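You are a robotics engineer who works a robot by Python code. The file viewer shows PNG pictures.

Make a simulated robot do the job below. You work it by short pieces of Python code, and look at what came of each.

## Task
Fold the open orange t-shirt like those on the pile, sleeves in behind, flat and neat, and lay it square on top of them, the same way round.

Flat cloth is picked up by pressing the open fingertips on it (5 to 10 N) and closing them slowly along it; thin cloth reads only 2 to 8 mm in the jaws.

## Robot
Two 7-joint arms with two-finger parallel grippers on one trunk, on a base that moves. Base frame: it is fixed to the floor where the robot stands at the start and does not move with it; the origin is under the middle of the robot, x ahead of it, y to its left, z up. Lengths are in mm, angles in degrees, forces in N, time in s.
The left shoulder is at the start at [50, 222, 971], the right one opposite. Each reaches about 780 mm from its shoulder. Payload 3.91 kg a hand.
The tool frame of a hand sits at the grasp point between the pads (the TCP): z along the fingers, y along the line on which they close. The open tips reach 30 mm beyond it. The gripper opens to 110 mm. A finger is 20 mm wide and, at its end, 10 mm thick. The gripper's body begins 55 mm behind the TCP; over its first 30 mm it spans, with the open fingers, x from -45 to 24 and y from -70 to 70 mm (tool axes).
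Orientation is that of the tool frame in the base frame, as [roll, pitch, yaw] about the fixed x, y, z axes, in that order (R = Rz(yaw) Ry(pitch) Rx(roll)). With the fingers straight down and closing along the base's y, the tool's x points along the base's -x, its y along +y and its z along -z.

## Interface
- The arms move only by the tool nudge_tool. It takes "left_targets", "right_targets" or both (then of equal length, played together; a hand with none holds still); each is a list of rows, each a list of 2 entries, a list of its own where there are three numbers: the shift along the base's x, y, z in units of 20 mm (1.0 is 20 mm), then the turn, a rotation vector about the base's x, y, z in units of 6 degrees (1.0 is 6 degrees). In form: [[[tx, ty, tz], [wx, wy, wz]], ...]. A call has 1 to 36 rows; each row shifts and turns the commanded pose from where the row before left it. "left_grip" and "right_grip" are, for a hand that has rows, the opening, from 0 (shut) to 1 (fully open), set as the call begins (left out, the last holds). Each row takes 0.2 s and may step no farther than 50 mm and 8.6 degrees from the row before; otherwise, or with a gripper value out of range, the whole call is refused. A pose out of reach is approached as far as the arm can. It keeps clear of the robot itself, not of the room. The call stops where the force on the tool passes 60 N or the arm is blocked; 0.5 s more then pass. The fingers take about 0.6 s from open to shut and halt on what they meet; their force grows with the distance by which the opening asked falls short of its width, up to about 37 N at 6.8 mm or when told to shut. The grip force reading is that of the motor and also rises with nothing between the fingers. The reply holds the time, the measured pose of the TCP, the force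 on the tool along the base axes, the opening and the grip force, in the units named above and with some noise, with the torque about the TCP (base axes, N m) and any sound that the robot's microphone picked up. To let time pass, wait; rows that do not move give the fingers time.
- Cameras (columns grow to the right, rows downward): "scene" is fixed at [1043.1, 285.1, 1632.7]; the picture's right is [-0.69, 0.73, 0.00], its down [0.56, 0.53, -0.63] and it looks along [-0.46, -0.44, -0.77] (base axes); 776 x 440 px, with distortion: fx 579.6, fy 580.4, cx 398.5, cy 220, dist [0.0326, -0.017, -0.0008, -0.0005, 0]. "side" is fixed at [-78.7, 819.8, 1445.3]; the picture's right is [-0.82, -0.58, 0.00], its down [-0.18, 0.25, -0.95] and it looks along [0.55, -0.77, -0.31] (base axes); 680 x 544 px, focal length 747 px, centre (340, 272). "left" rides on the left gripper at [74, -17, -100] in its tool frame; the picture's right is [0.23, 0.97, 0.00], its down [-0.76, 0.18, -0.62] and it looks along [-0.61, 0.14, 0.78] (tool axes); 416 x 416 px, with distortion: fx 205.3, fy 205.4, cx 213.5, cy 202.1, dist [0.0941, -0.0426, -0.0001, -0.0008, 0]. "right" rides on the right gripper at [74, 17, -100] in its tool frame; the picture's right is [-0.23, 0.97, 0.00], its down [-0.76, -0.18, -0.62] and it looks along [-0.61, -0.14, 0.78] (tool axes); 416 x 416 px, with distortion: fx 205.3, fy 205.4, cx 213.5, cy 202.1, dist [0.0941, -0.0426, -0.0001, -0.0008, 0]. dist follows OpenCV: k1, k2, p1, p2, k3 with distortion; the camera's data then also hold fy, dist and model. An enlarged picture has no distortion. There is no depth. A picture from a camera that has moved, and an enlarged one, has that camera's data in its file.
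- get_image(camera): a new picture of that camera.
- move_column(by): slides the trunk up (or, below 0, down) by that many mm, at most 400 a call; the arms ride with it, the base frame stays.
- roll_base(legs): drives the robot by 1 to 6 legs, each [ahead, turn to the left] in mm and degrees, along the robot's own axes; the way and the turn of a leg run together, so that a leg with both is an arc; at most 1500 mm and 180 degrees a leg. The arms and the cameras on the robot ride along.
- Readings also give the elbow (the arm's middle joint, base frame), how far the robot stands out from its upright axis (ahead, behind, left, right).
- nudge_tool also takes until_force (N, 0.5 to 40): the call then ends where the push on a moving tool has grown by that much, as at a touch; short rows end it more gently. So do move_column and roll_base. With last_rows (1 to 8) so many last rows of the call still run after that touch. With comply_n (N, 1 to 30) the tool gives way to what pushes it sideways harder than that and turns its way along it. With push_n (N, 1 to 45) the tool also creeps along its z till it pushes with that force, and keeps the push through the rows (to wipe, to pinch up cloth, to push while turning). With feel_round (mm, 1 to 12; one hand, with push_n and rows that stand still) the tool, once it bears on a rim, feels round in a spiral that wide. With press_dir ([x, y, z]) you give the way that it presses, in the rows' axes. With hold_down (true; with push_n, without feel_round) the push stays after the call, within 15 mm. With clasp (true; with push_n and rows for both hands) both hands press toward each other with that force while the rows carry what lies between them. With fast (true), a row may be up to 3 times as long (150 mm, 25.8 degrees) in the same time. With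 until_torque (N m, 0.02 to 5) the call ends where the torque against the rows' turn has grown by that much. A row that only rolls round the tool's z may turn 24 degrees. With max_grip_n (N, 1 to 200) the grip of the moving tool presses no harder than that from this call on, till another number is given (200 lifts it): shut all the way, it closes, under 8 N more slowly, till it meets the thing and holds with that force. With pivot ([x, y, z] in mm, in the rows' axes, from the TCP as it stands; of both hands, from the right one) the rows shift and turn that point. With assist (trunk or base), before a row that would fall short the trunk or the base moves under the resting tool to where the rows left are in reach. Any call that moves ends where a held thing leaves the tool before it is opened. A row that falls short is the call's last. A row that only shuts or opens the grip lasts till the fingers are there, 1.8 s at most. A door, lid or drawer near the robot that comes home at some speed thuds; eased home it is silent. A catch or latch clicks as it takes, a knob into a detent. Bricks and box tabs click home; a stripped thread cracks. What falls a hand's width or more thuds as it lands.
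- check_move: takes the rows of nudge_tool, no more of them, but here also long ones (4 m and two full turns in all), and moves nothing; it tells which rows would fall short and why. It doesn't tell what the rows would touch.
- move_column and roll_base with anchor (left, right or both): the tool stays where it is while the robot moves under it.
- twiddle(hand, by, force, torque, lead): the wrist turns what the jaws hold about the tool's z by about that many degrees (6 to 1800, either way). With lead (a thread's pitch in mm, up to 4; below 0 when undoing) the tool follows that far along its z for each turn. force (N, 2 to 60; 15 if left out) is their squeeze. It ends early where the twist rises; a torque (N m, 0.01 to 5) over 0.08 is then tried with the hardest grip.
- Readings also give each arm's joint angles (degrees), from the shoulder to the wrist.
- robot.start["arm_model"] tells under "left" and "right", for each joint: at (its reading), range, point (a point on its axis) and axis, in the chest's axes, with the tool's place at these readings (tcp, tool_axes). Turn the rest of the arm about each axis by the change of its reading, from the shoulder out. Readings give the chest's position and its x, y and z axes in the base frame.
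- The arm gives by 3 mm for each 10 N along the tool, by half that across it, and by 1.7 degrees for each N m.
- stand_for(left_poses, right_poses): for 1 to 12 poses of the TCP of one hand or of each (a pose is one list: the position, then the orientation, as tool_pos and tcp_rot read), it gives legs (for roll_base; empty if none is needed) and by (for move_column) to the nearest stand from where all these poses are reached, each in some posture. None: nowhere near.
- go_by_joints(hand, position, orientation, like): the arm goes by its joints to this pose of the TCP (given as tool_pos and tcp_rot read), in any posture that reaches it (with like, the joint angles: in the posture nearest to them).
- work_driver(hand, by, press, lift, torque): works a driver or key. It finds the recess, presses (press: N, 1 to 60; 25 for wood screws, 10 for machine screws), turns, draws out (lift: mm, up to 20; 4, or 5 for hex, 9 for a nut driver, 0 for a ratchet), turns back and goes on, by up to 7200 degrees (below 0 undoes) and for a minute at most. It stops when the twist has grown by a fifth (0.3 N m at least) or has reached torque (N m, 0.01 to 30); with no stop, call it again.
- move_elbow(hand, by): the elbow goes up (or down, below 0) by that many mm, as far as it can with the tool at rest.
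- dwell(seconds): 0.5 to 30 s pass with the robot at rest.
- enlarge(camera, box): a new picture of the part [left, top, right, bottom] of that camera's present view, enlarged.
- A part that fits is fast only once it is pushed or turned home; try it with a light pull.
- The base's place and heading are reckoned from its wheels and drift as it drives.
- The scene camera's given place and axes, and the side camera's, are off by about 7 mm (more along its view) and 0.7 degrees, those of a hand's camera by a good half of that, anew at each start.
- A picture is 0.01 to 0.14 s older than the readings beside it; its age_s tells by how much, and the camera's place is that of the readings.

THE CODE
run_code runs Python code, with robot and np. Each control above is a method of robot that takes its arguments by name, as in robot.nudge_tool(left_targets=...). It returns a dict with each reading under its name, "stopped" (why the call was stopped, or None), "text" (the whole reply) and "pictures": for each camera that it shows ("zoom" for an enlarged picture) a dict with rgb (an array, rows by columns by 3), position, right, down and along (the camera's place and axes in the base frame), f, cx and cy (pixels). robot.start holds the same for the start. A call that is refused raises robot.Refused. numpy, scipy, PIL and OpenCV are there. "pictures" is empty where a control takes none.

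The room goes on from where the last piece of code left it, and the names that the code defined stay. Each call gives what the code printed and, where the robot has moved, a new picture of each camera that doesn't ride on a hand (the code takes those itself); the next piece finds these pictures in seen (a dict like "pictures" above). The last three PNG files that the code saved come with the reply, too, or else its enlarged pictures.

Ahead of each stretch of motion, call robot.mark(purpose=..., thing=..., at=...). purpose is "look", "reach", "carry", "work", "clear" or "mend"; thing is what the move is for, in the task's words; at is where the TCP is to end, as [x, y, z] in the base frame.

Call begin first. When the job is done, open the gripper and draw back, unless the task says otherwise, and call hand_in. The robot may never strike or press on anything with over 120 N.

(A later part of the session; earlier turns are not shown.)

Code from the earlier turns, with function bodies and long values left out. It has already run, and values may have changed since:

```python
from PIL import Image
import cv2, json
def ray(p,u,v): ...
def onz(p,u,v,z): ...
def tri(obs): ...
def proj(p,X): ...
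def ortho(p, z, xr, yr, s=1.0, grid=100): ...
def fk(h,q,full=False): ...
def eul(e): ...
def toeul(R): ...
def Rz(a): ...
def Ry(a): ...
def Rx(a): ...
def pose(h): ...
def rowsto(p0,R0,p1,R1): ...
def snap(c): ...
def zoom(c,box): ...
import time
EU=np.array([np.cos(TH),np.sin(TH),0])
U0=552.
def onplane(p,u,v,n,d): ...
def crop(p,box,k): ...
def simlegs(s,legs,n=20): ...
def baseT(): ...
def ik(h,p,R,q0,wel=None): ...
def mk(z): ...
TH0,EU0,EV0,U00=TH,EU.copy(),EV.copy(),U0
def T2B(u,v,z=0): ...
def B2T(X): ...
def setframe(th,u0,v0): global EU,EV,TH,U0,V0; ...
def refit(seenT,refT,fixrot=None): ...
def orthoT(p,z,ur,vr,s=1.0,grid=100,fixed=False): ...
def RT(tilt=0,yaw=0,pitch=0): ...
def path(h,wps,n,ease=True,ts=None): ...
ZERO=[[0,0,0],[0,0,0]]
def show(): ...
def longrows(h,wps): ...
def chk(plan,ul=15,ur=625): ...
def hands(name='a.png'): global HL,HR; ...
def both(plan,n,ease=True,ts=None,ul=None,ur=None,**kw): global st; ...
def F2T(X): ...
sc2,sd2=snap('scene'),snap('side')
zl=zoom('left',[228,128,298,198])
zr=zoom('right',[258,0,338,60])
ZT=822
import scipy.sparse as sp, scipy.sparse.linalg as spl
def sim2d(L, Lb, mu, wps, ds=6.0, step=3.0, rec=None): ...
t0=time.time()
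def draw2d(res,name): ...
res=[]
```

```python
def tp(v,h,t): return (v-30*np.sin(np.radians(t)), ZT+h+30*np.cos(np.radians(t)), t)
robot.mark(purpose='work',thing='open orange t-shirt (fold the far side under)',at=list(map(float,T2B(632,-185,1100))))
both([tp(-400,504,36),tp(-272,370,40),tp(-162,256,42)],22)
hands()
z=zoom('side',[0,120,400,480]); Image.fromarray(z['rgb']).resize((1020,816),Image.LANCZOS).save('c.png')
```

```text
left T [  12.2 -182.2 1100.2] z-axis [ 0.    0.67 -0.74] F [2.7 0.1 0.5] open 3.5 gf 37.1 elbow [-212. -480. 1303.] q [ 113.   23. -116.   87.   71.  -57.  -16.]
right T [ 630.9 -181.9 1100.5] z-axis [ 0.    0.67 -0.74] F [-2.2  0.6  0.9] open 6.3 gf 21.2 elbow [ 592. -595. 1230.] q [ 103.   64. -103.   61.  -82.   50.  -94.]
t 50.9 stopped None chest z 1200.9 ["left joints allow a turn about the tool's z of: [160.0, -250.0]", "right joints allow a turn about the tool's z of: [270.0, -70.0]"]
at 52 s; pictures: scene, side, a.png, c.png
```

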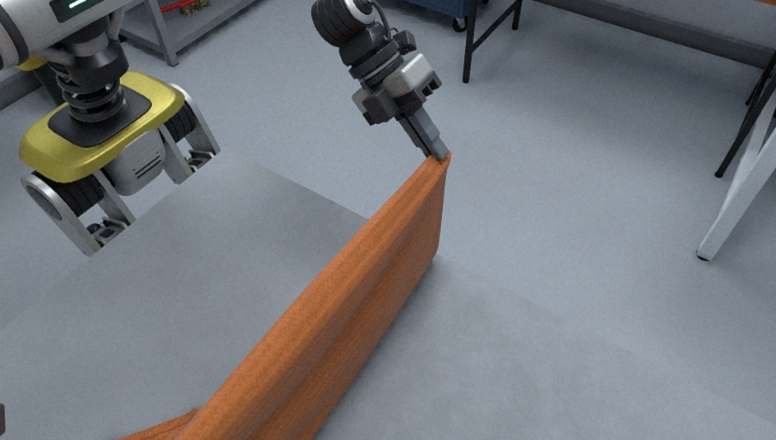

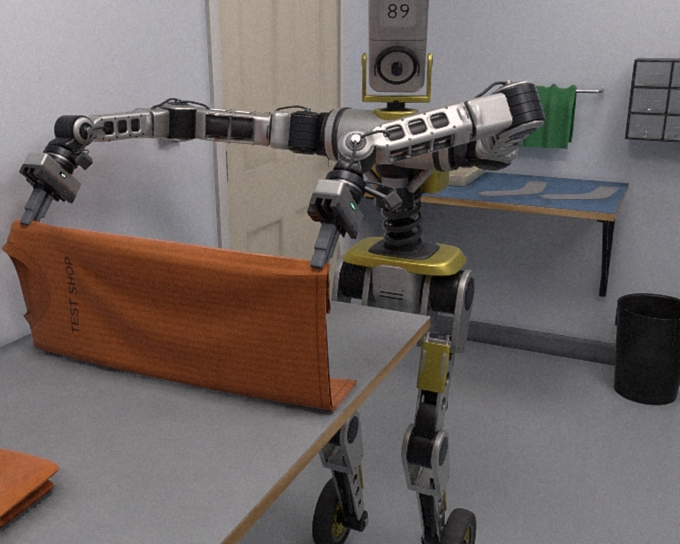

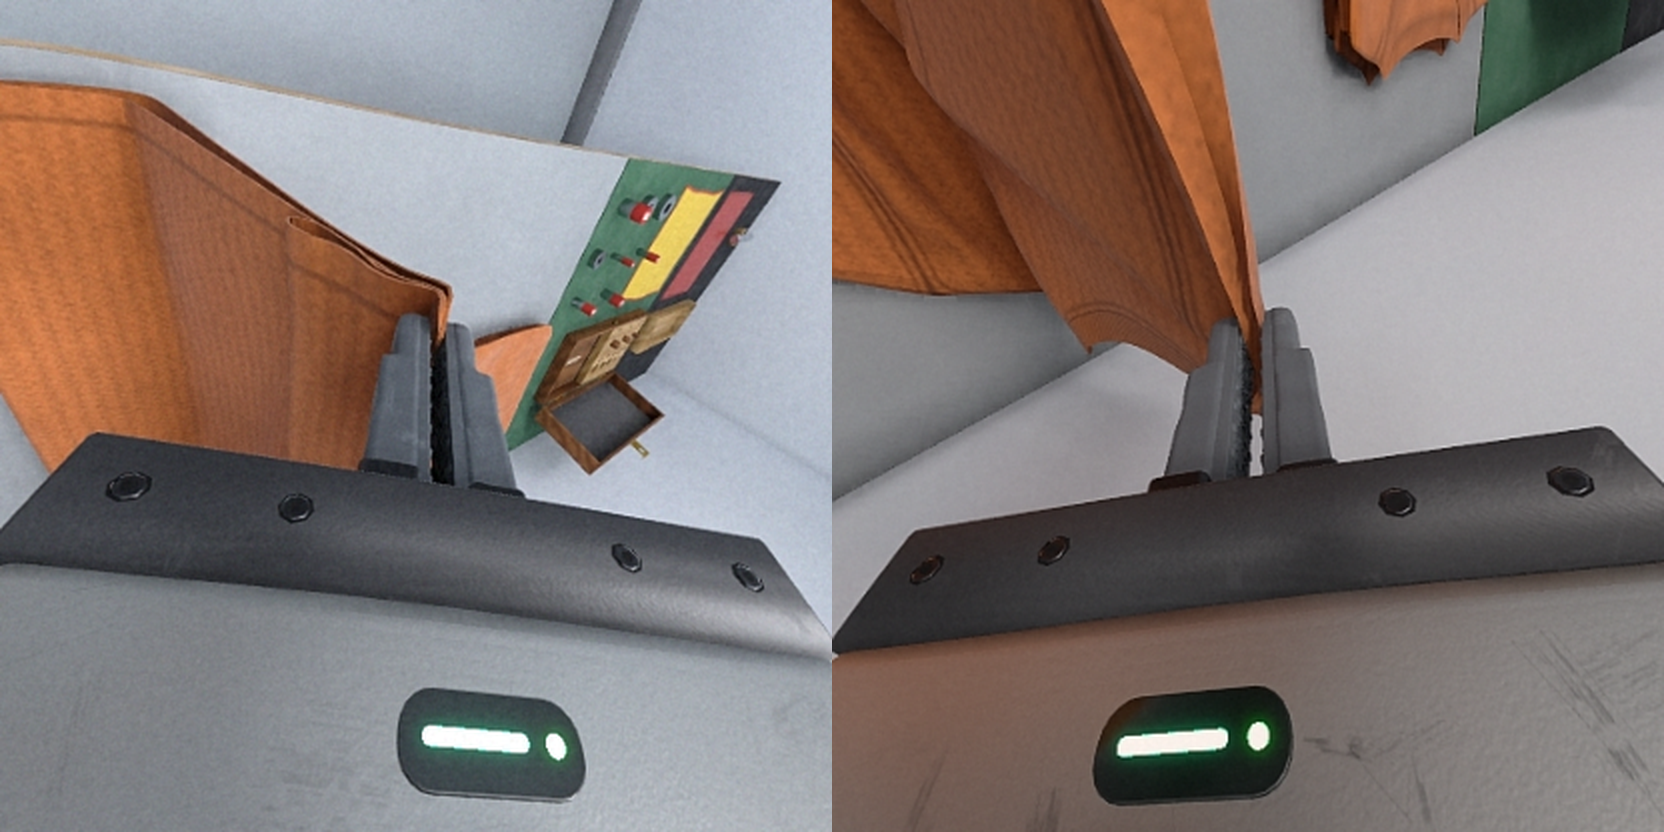

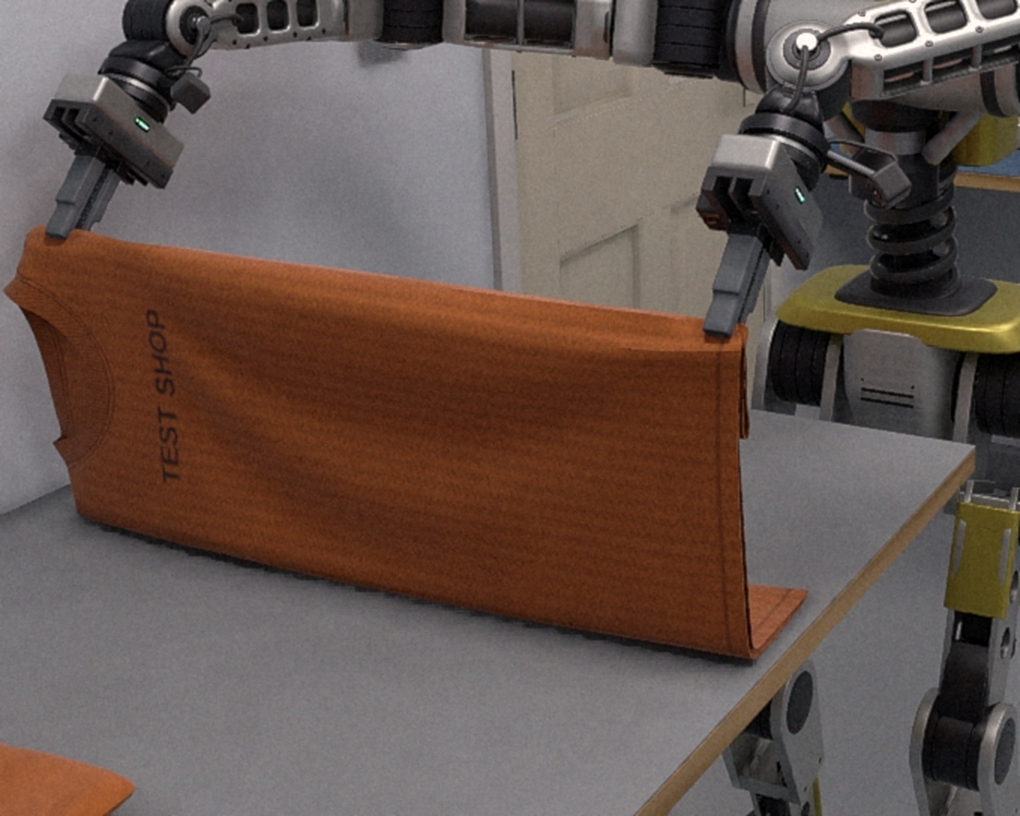

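```python
sd3=snap('side')
print('flap edge',F2T(onz(sd3,356,380,831)).round(),'bend',F2T(onz(sd3,333,410,831)).round(),'bend collar end',F2T(onz(sd3,35,348,835)).round())
print('left cam edge',B2T(onz(HL,22,234,825)).round(),B2T(onz(HL,0,212,825)).round(),'bend',B2T(onz(HL,68,46,827)).round())
robot.mark(purpose='work',thing='open orange t-shirt (fold the near side under)',at=list(map(float,T2B(632,-430,855))))
both([tp(-170,241,42),tp(-215,196,42),tp(-318,104,43)],15)
hands()
z=zoom('side',[0,160,400,480]); Image.fromarray(z['rgb']).resize((1020,816),Image.LANCZOS).save('c.png')
```

```text
flap edge [  13. -317.  831.] bend [   3. -198.  831.] bend collar end [ 650. -172.  835.]
left cam edge [ 260. -281.  825.] [ 206. -292.  825.] bend [  -8. -175.  827.]
left T [  13.7 -338.7  948. ] z-axis [-0.    0.68 -0.73] F [1.9 0.8 2.3] open 3.5 gf 36.9 elbow [-229. -471. 1242.] q [ 101.   26. -126.  121.   35.  -70.   25.]
right T [ 632.1 -338.5  948.1] z-axis [-0.    0.68 -0.73] F [ 0.1 -0.4  0.1] open 6.3 gf 21.3 elbow [ 632. -737. 1194.] q [  88.   93. -110.   96.  -99.   25.  -81.]
t 55.6 stopped None chest z 1201.2 ["left joints allow a turn about the tool's z of: [220.0, -240.0]", "right joints allow a turn about the tool's z of: [250.0, -90.0]"]
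at 56 s; pictures: scene, side, a.png, c.png
```

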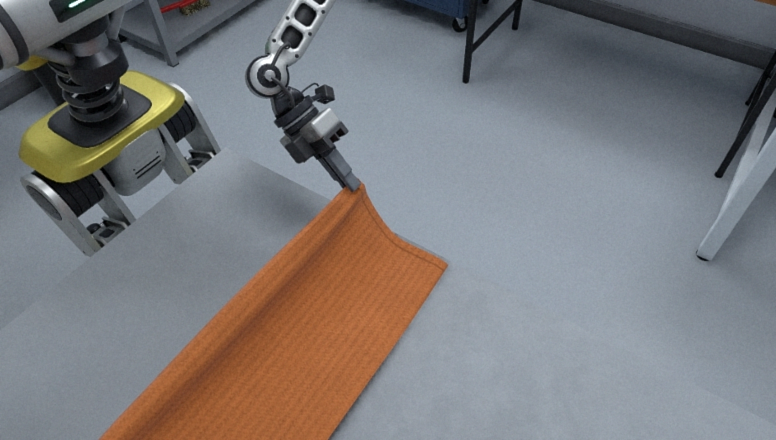

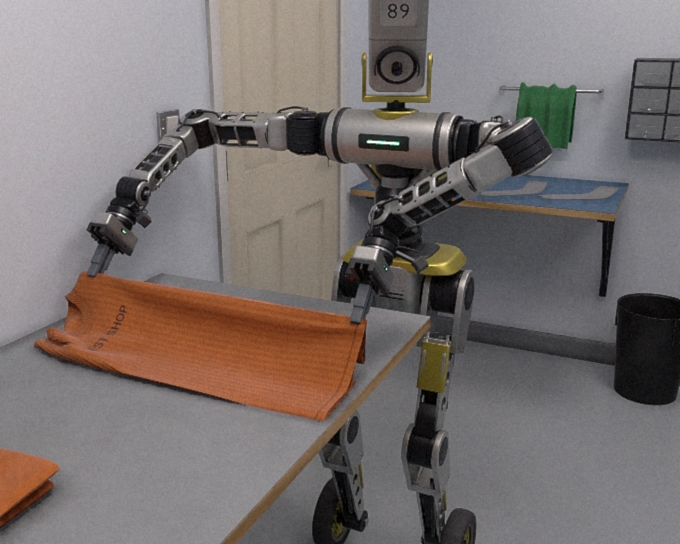

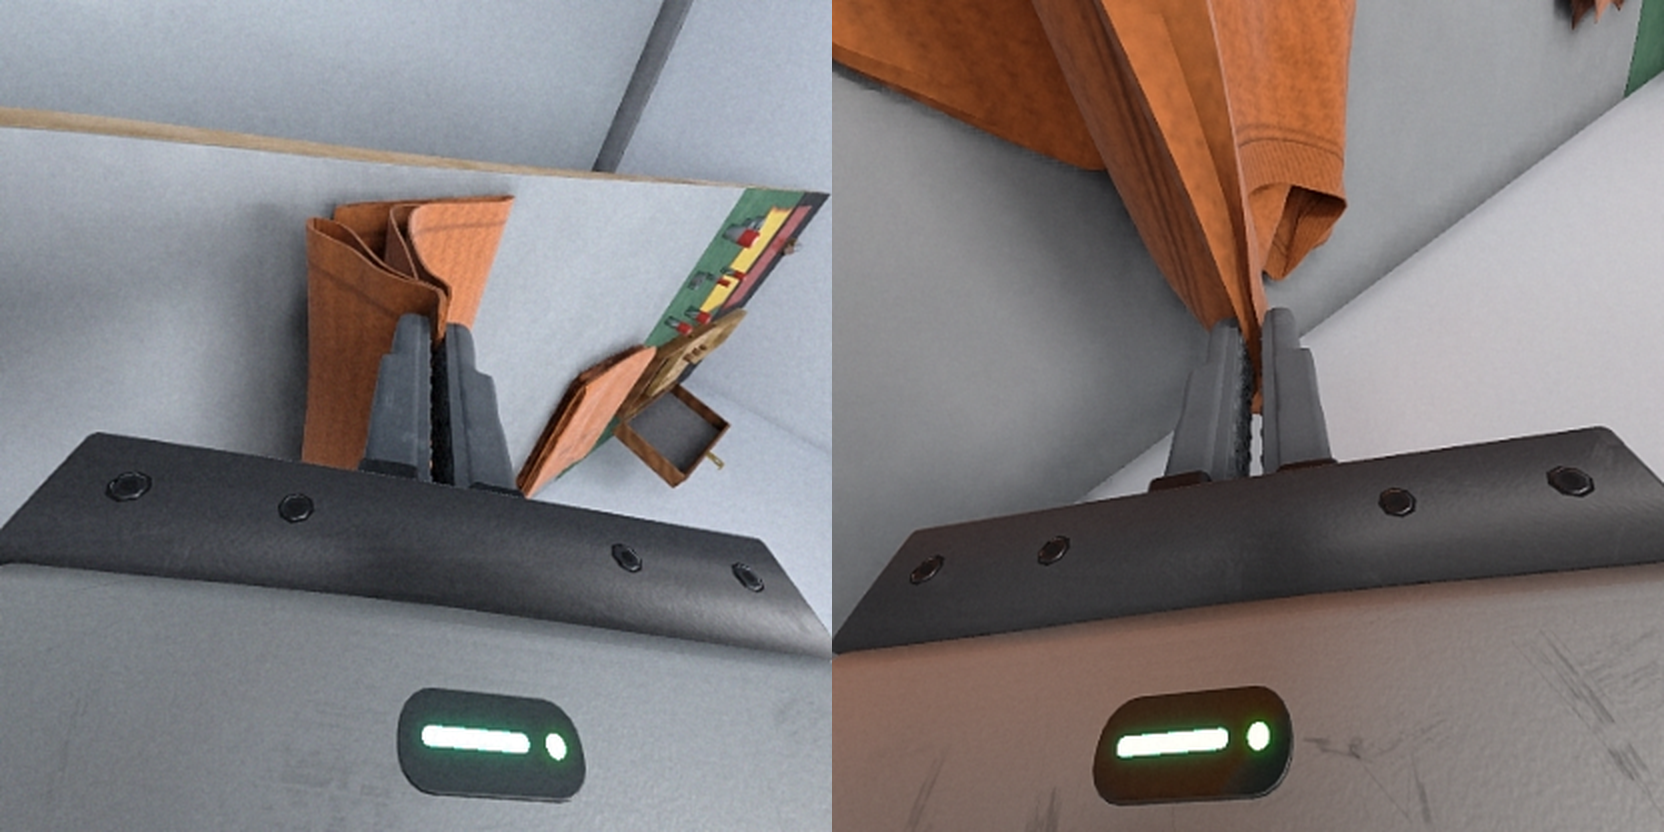

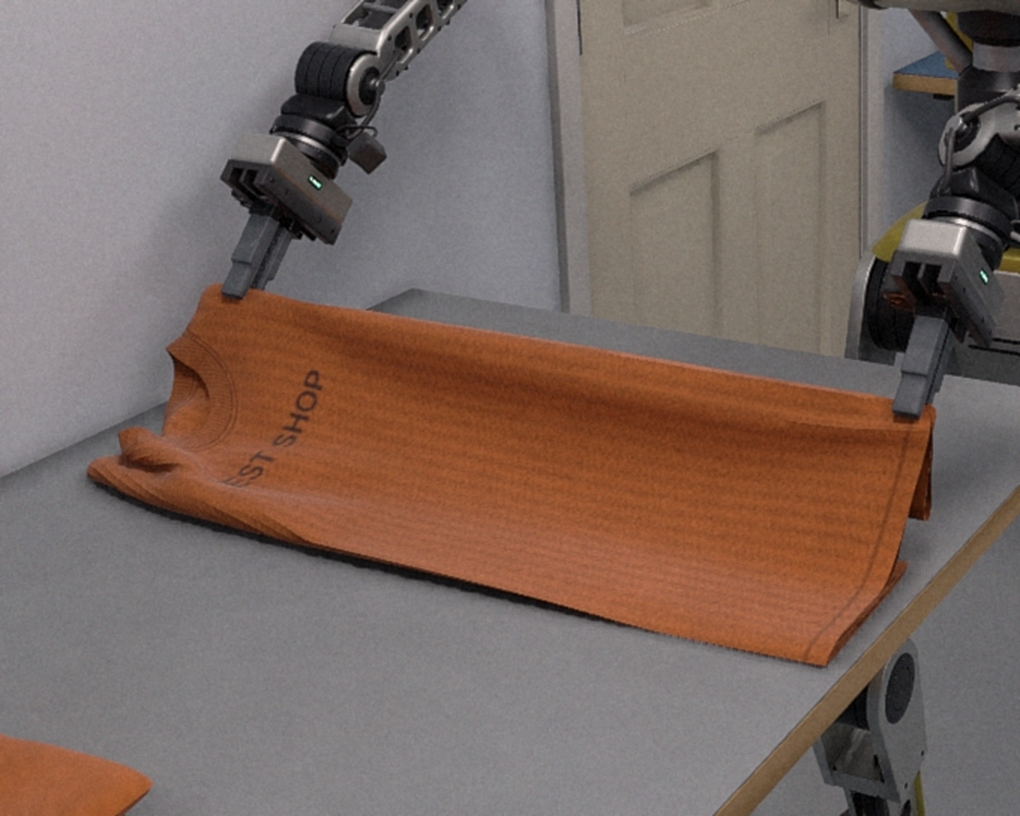

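```python
z=zoom('side',[20,290,160,402]); Image.fromarray(z['rgb']).resize((1020,816),Image.LANCZOS).save('a.png')
z=zoom('right',[170,30,290,150]); Image.fromarray(z['rgb']).resize((832,832),Image.LANCZOS).save('b.png')
zs=zoom('side',[0,200,400,520]); sc3=snap('scene')
Image.fromarray(np.hstack([orthoT(zs,835,(-50,750),(-500,-50),1,50,True),orthoT(sc3,830,(-50,750),(-500,-50),1,50,True),orthoT(HL,828,(-50,750),(-500,-50),1,50),orthoT(HR,828,(-50,750),(-500,-50),1,50)])).save('c.png')
```

```text
at 56 s; pictures: a.png, b.png, c.png
```

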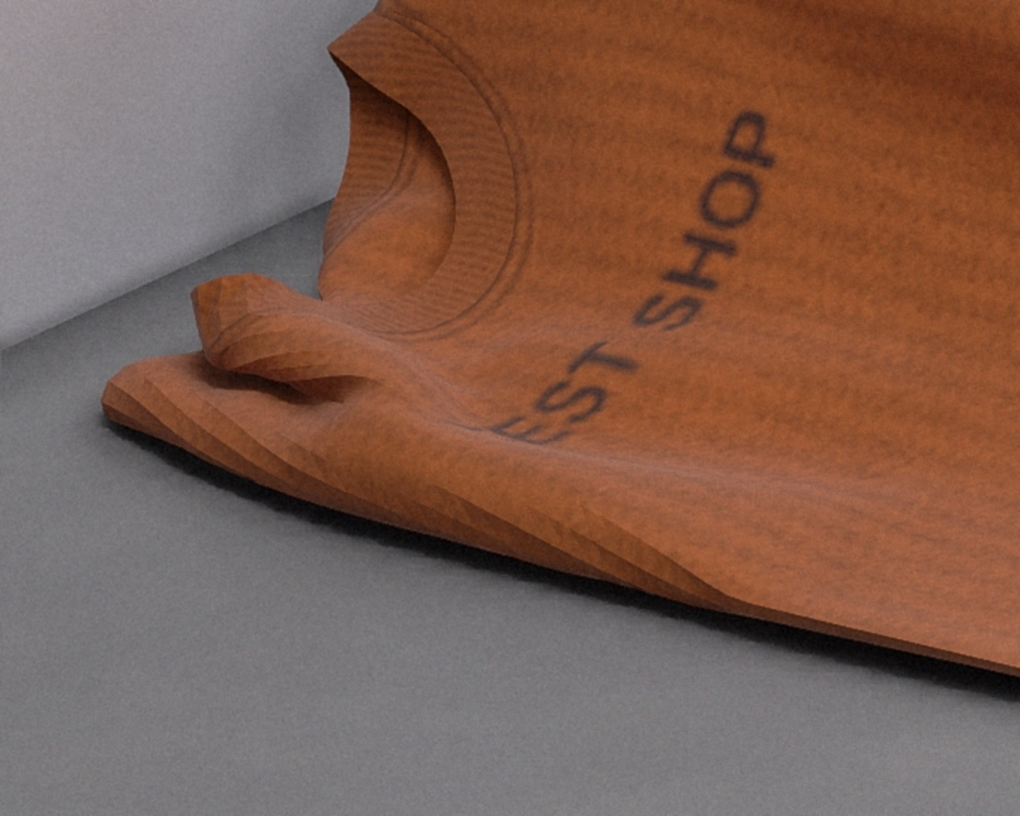

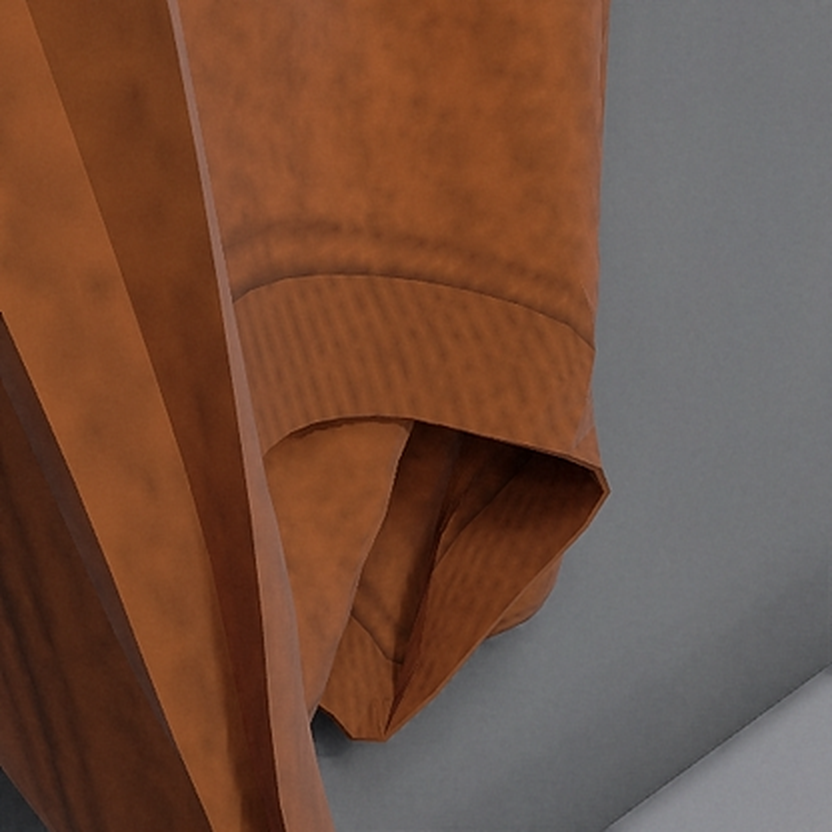

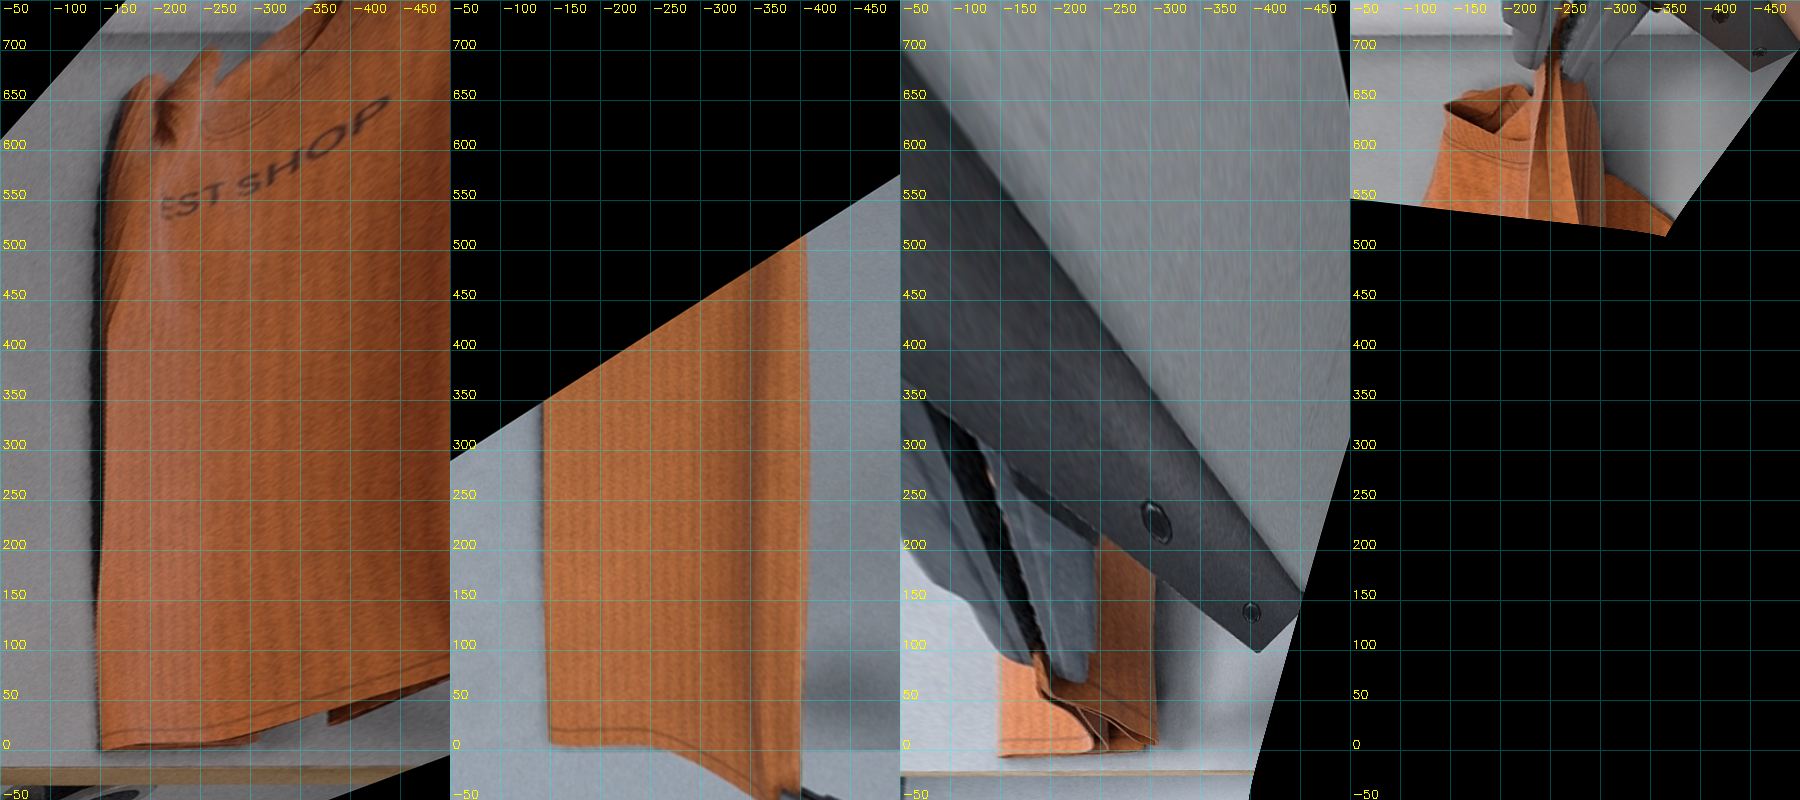

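```python
both([tp(-362,76,44),tp(-410,38,45),tp(-432,22,46)],12)
hands()
def views(name='c.png',z=832):
    global zs,sc3
    zs=zoom('side',[0,200,400,520]); sc3=snap('scene')
    Image.fromarray(np.hstack([orthoT(zs,z+5,(-50,750),(-550,-100),1,50,True),orthoT(sc3,z,(-50,750),(-550,-100),1,50,True),orthoT(HL,z-3,(-50,750),(-550,-100),1,50),orthoT(HR,z,(-50,750),(-550,-100),1,50)])).save(name)
views()
z=zoom('side',[20,220,400,480]); Image.fromarray(z['rgb']).resize((1360,1088),Image.LANCZOS).save('b.png')
```

```text
left T [  13.3 -452.9  864.7] z-axis [-0.    0.72 -0.69] F [2.  1.1 0.3] open 3.5 gf 36.8 elbow [-220. -476. 1122.] q [  76.   24. -130.  130.    9.  -93.   37.]
right T [ 632.3 -453.1  864.5] z-axis [-0.    0.72 -0.69] F [-0.8  0.1  1.6] open 6.3 gf 21.1 elbow [ 623. -811. 1181.] q [  94.  107. -135.  104. -123.    5.  -69.]
t 58.9 stopped None chest z 1201.2 ["left joints allow a turn about the tool's z of: [230.0, -210.0]", "right joints allow a turn about the tool's z of: [290.0, -140.0]"]
at 59 s; pictures: scene, side, a.png, c.png, b.png
```

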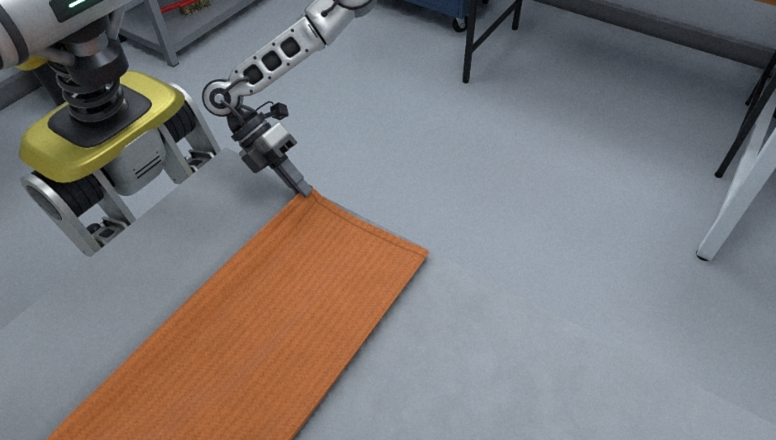

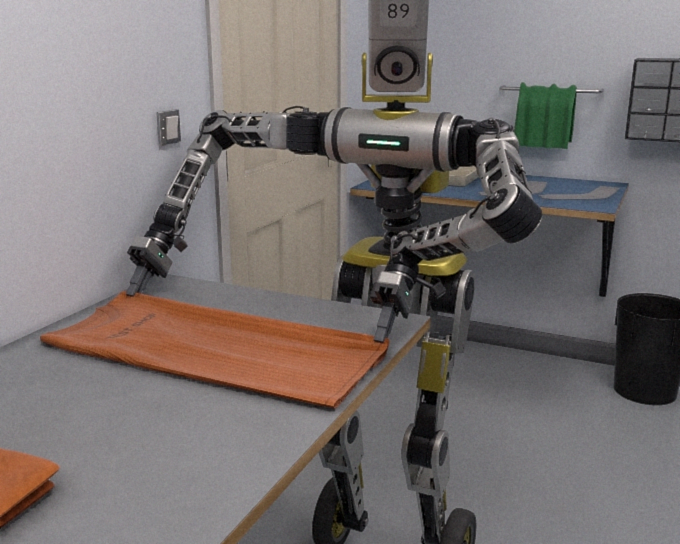

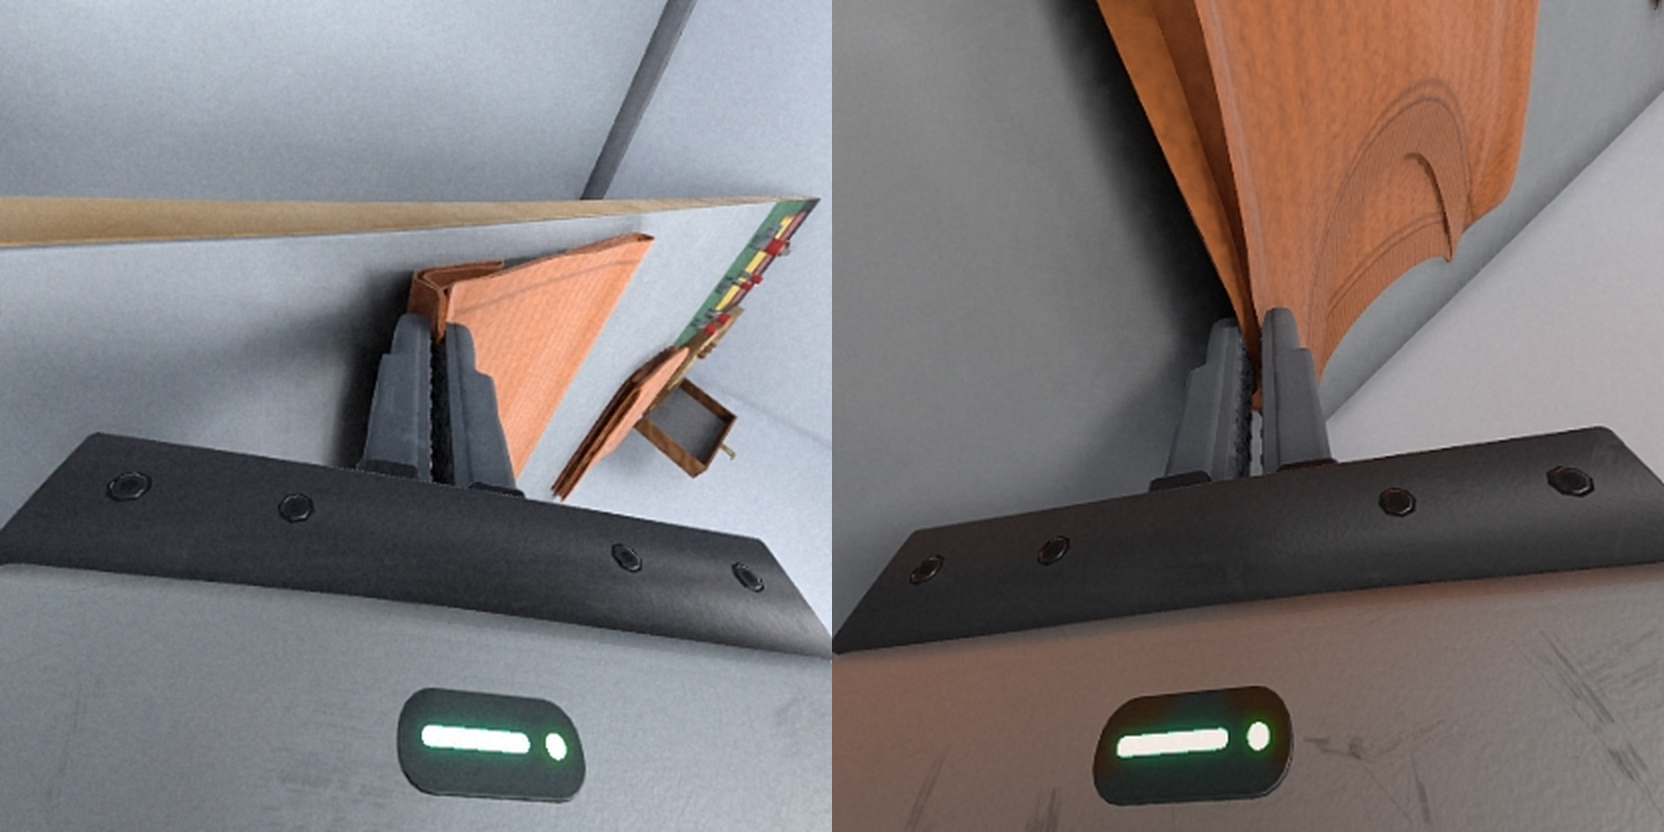

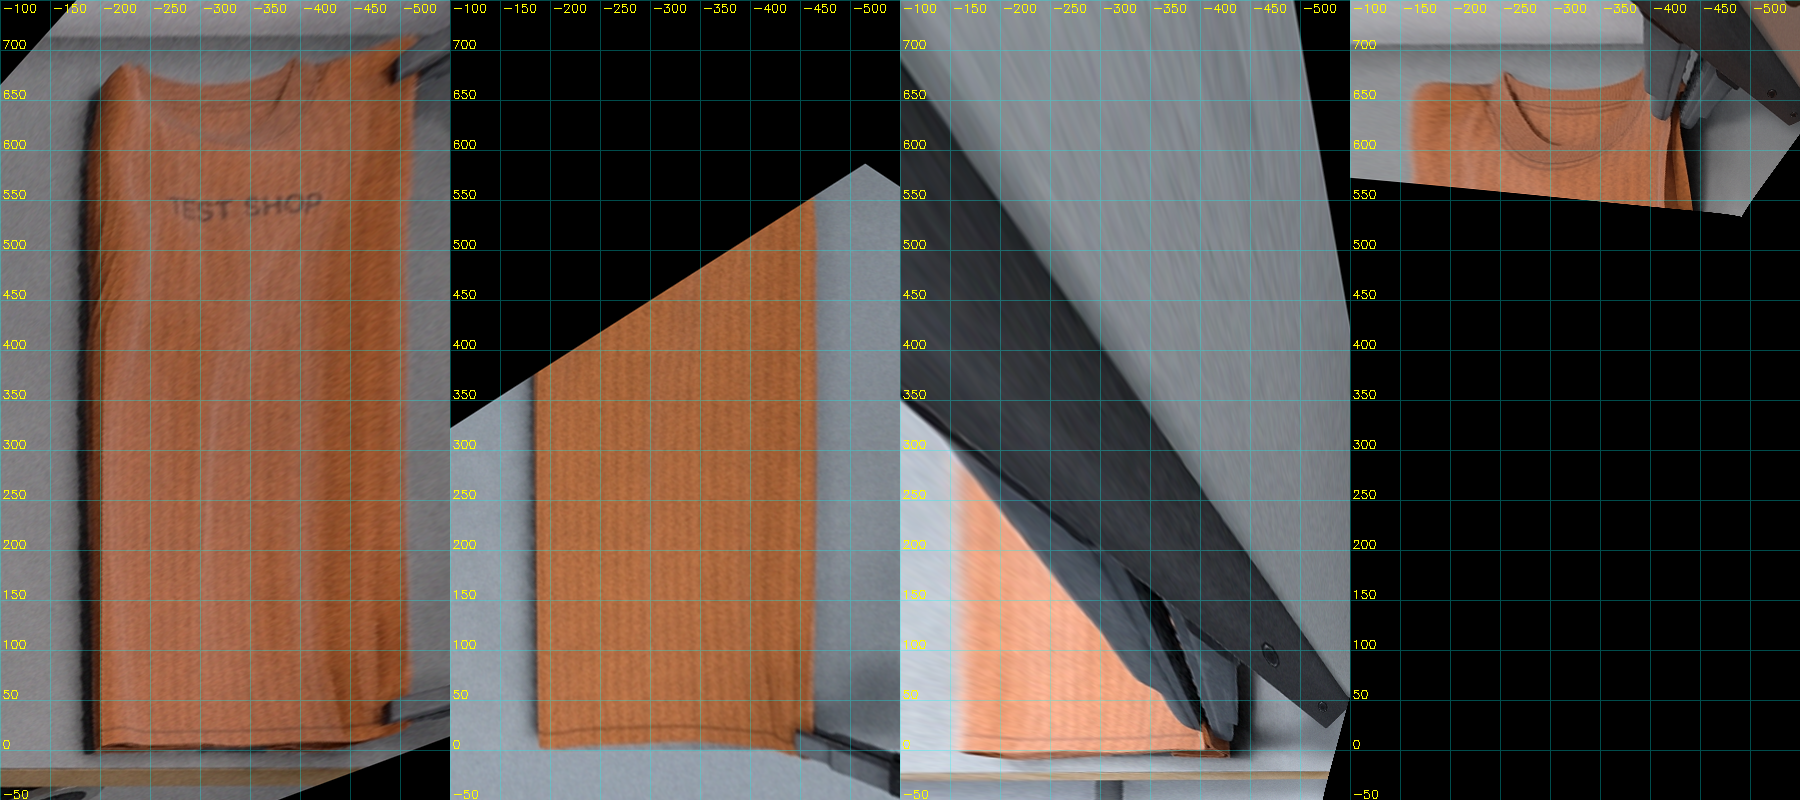

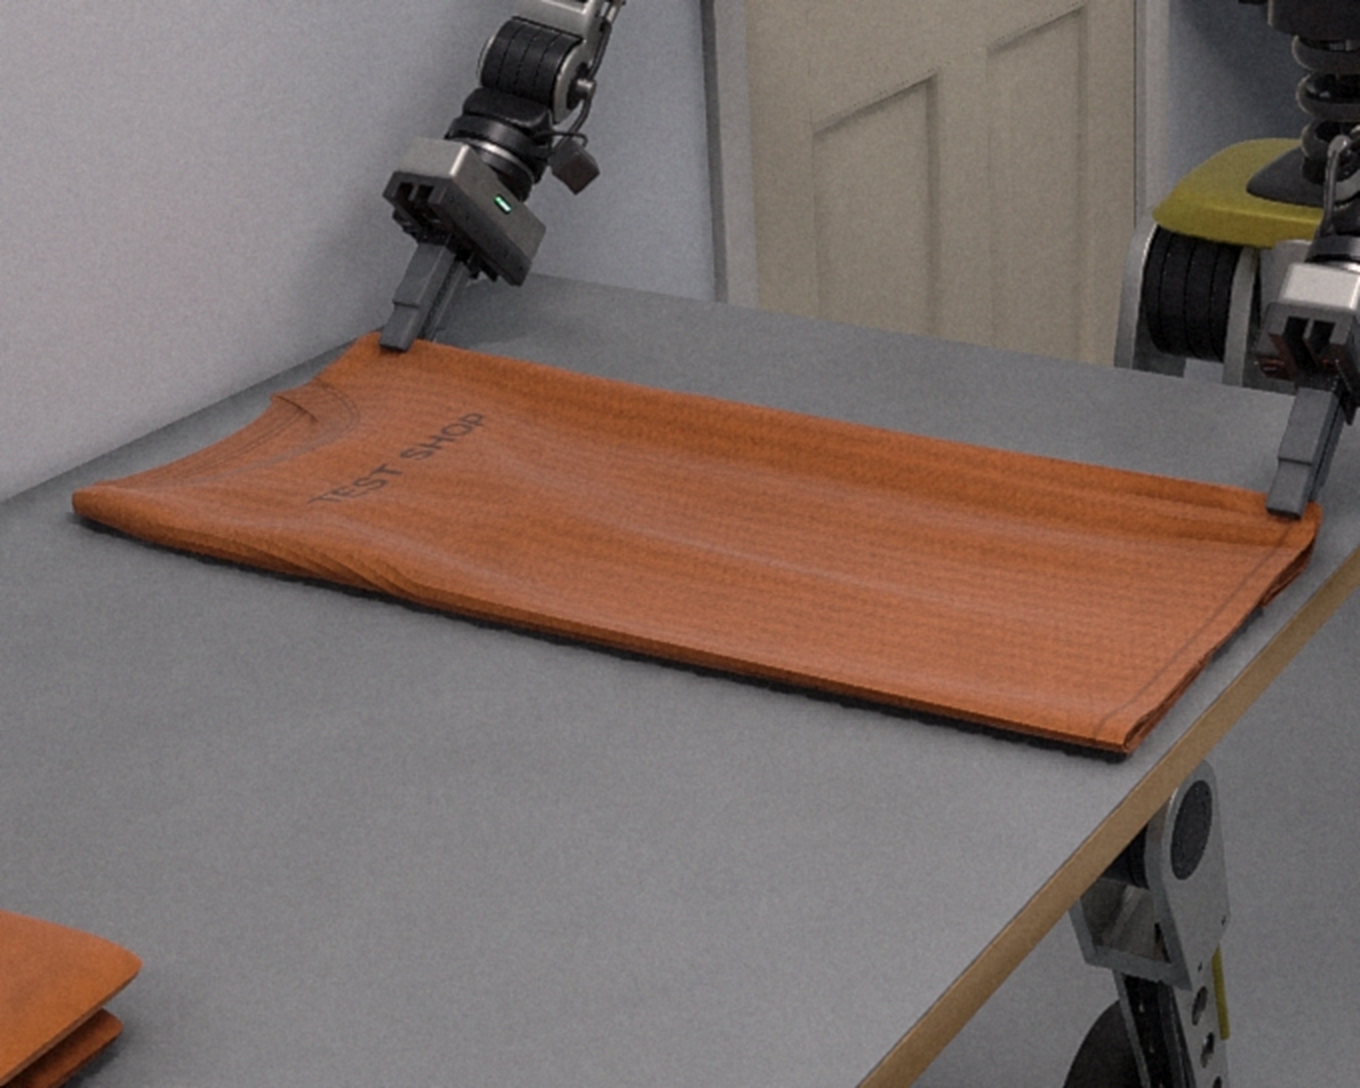

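```python
both([tp(-436,17,48)],2,ease=False)
robot.mark(purpose='clear',thing='open orange t-shirt',at=list(map(float,T2B(560,-480,1000))))
st=robot.nudge_tool(left_targets=[ZERO]*2,right_targets=[ZERO]*2,left_grip=0.19,right_grip=0.19); show()
both([tp(-470,30,46),tp(-485,90,30)],8)
hands(); views()
z=zoom('side',[20,220,400,480]); Image.fromarray(z['rgb']).resize((1360,1088),Image.LANCZOS).save('b.png')
```

```text
left T [  12.4 -459.   859.6] z-axis [ 0.    0.74 -0.67] F [2.6 1.7 0.2] open 3.5 gf 36.9 elbow [-220. -480. 1109.] q [  73.   24. -130.  130.    5.  -96.   37.]
right T [ 632.5 -458.5  859.6] z-axis [ 0.    0.74 -0.67] F [-1.1  0.   1.5] open 5.9 gf 21.1 elbow [ 619. -821. 1172.] q [  99.  109. -140.  104. -126.    4.  -69.]
t 60.4 stopped None chest z 1200.4 ["left joints allow a turn about the tool's z of: [230.0, -210.0]", "right joints allow a turn about the tool's z of: [290.0, -140.0]"]
left T [  12.2 -458.8  859.6] z-axis [ 0.    0.74 -0.67] F [ 1.9  0.6 -0.2] open 20.6 gf 0.0 elbow [-220. -480. 1109.] q [  73.   24. -130.  130.    5.  -96.   37.]
right T [ 632.7 -459.   859.4] z-axis [ 0.    0.74 -0.67] F [-0.3 -0.9  1.6] open 21.0 gf 0.0 elbow [ 619. -821. 1172.] q [  99.  109. -140.  104. -125.    3.  -69.]
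t 61.1 stopped None chest z 1200.4 ["left joints allow a turn about the tool's z of: [230.0, -210.0]", "right joints allow a turn about the tool's z of: [290.0, -140.0]"]
left hand would fall short: row 8 (row 8: joint 4 at its end (1 is at the shoulder); short by 8.0 mm and 1.0 degrees; the last pose is in reach with the trunk moved by -250.0 mm; with assist the robot looks for a place from which the rows are in reach)
at 61 s; pictures: scene, side, a.png, c.png, b.png
```

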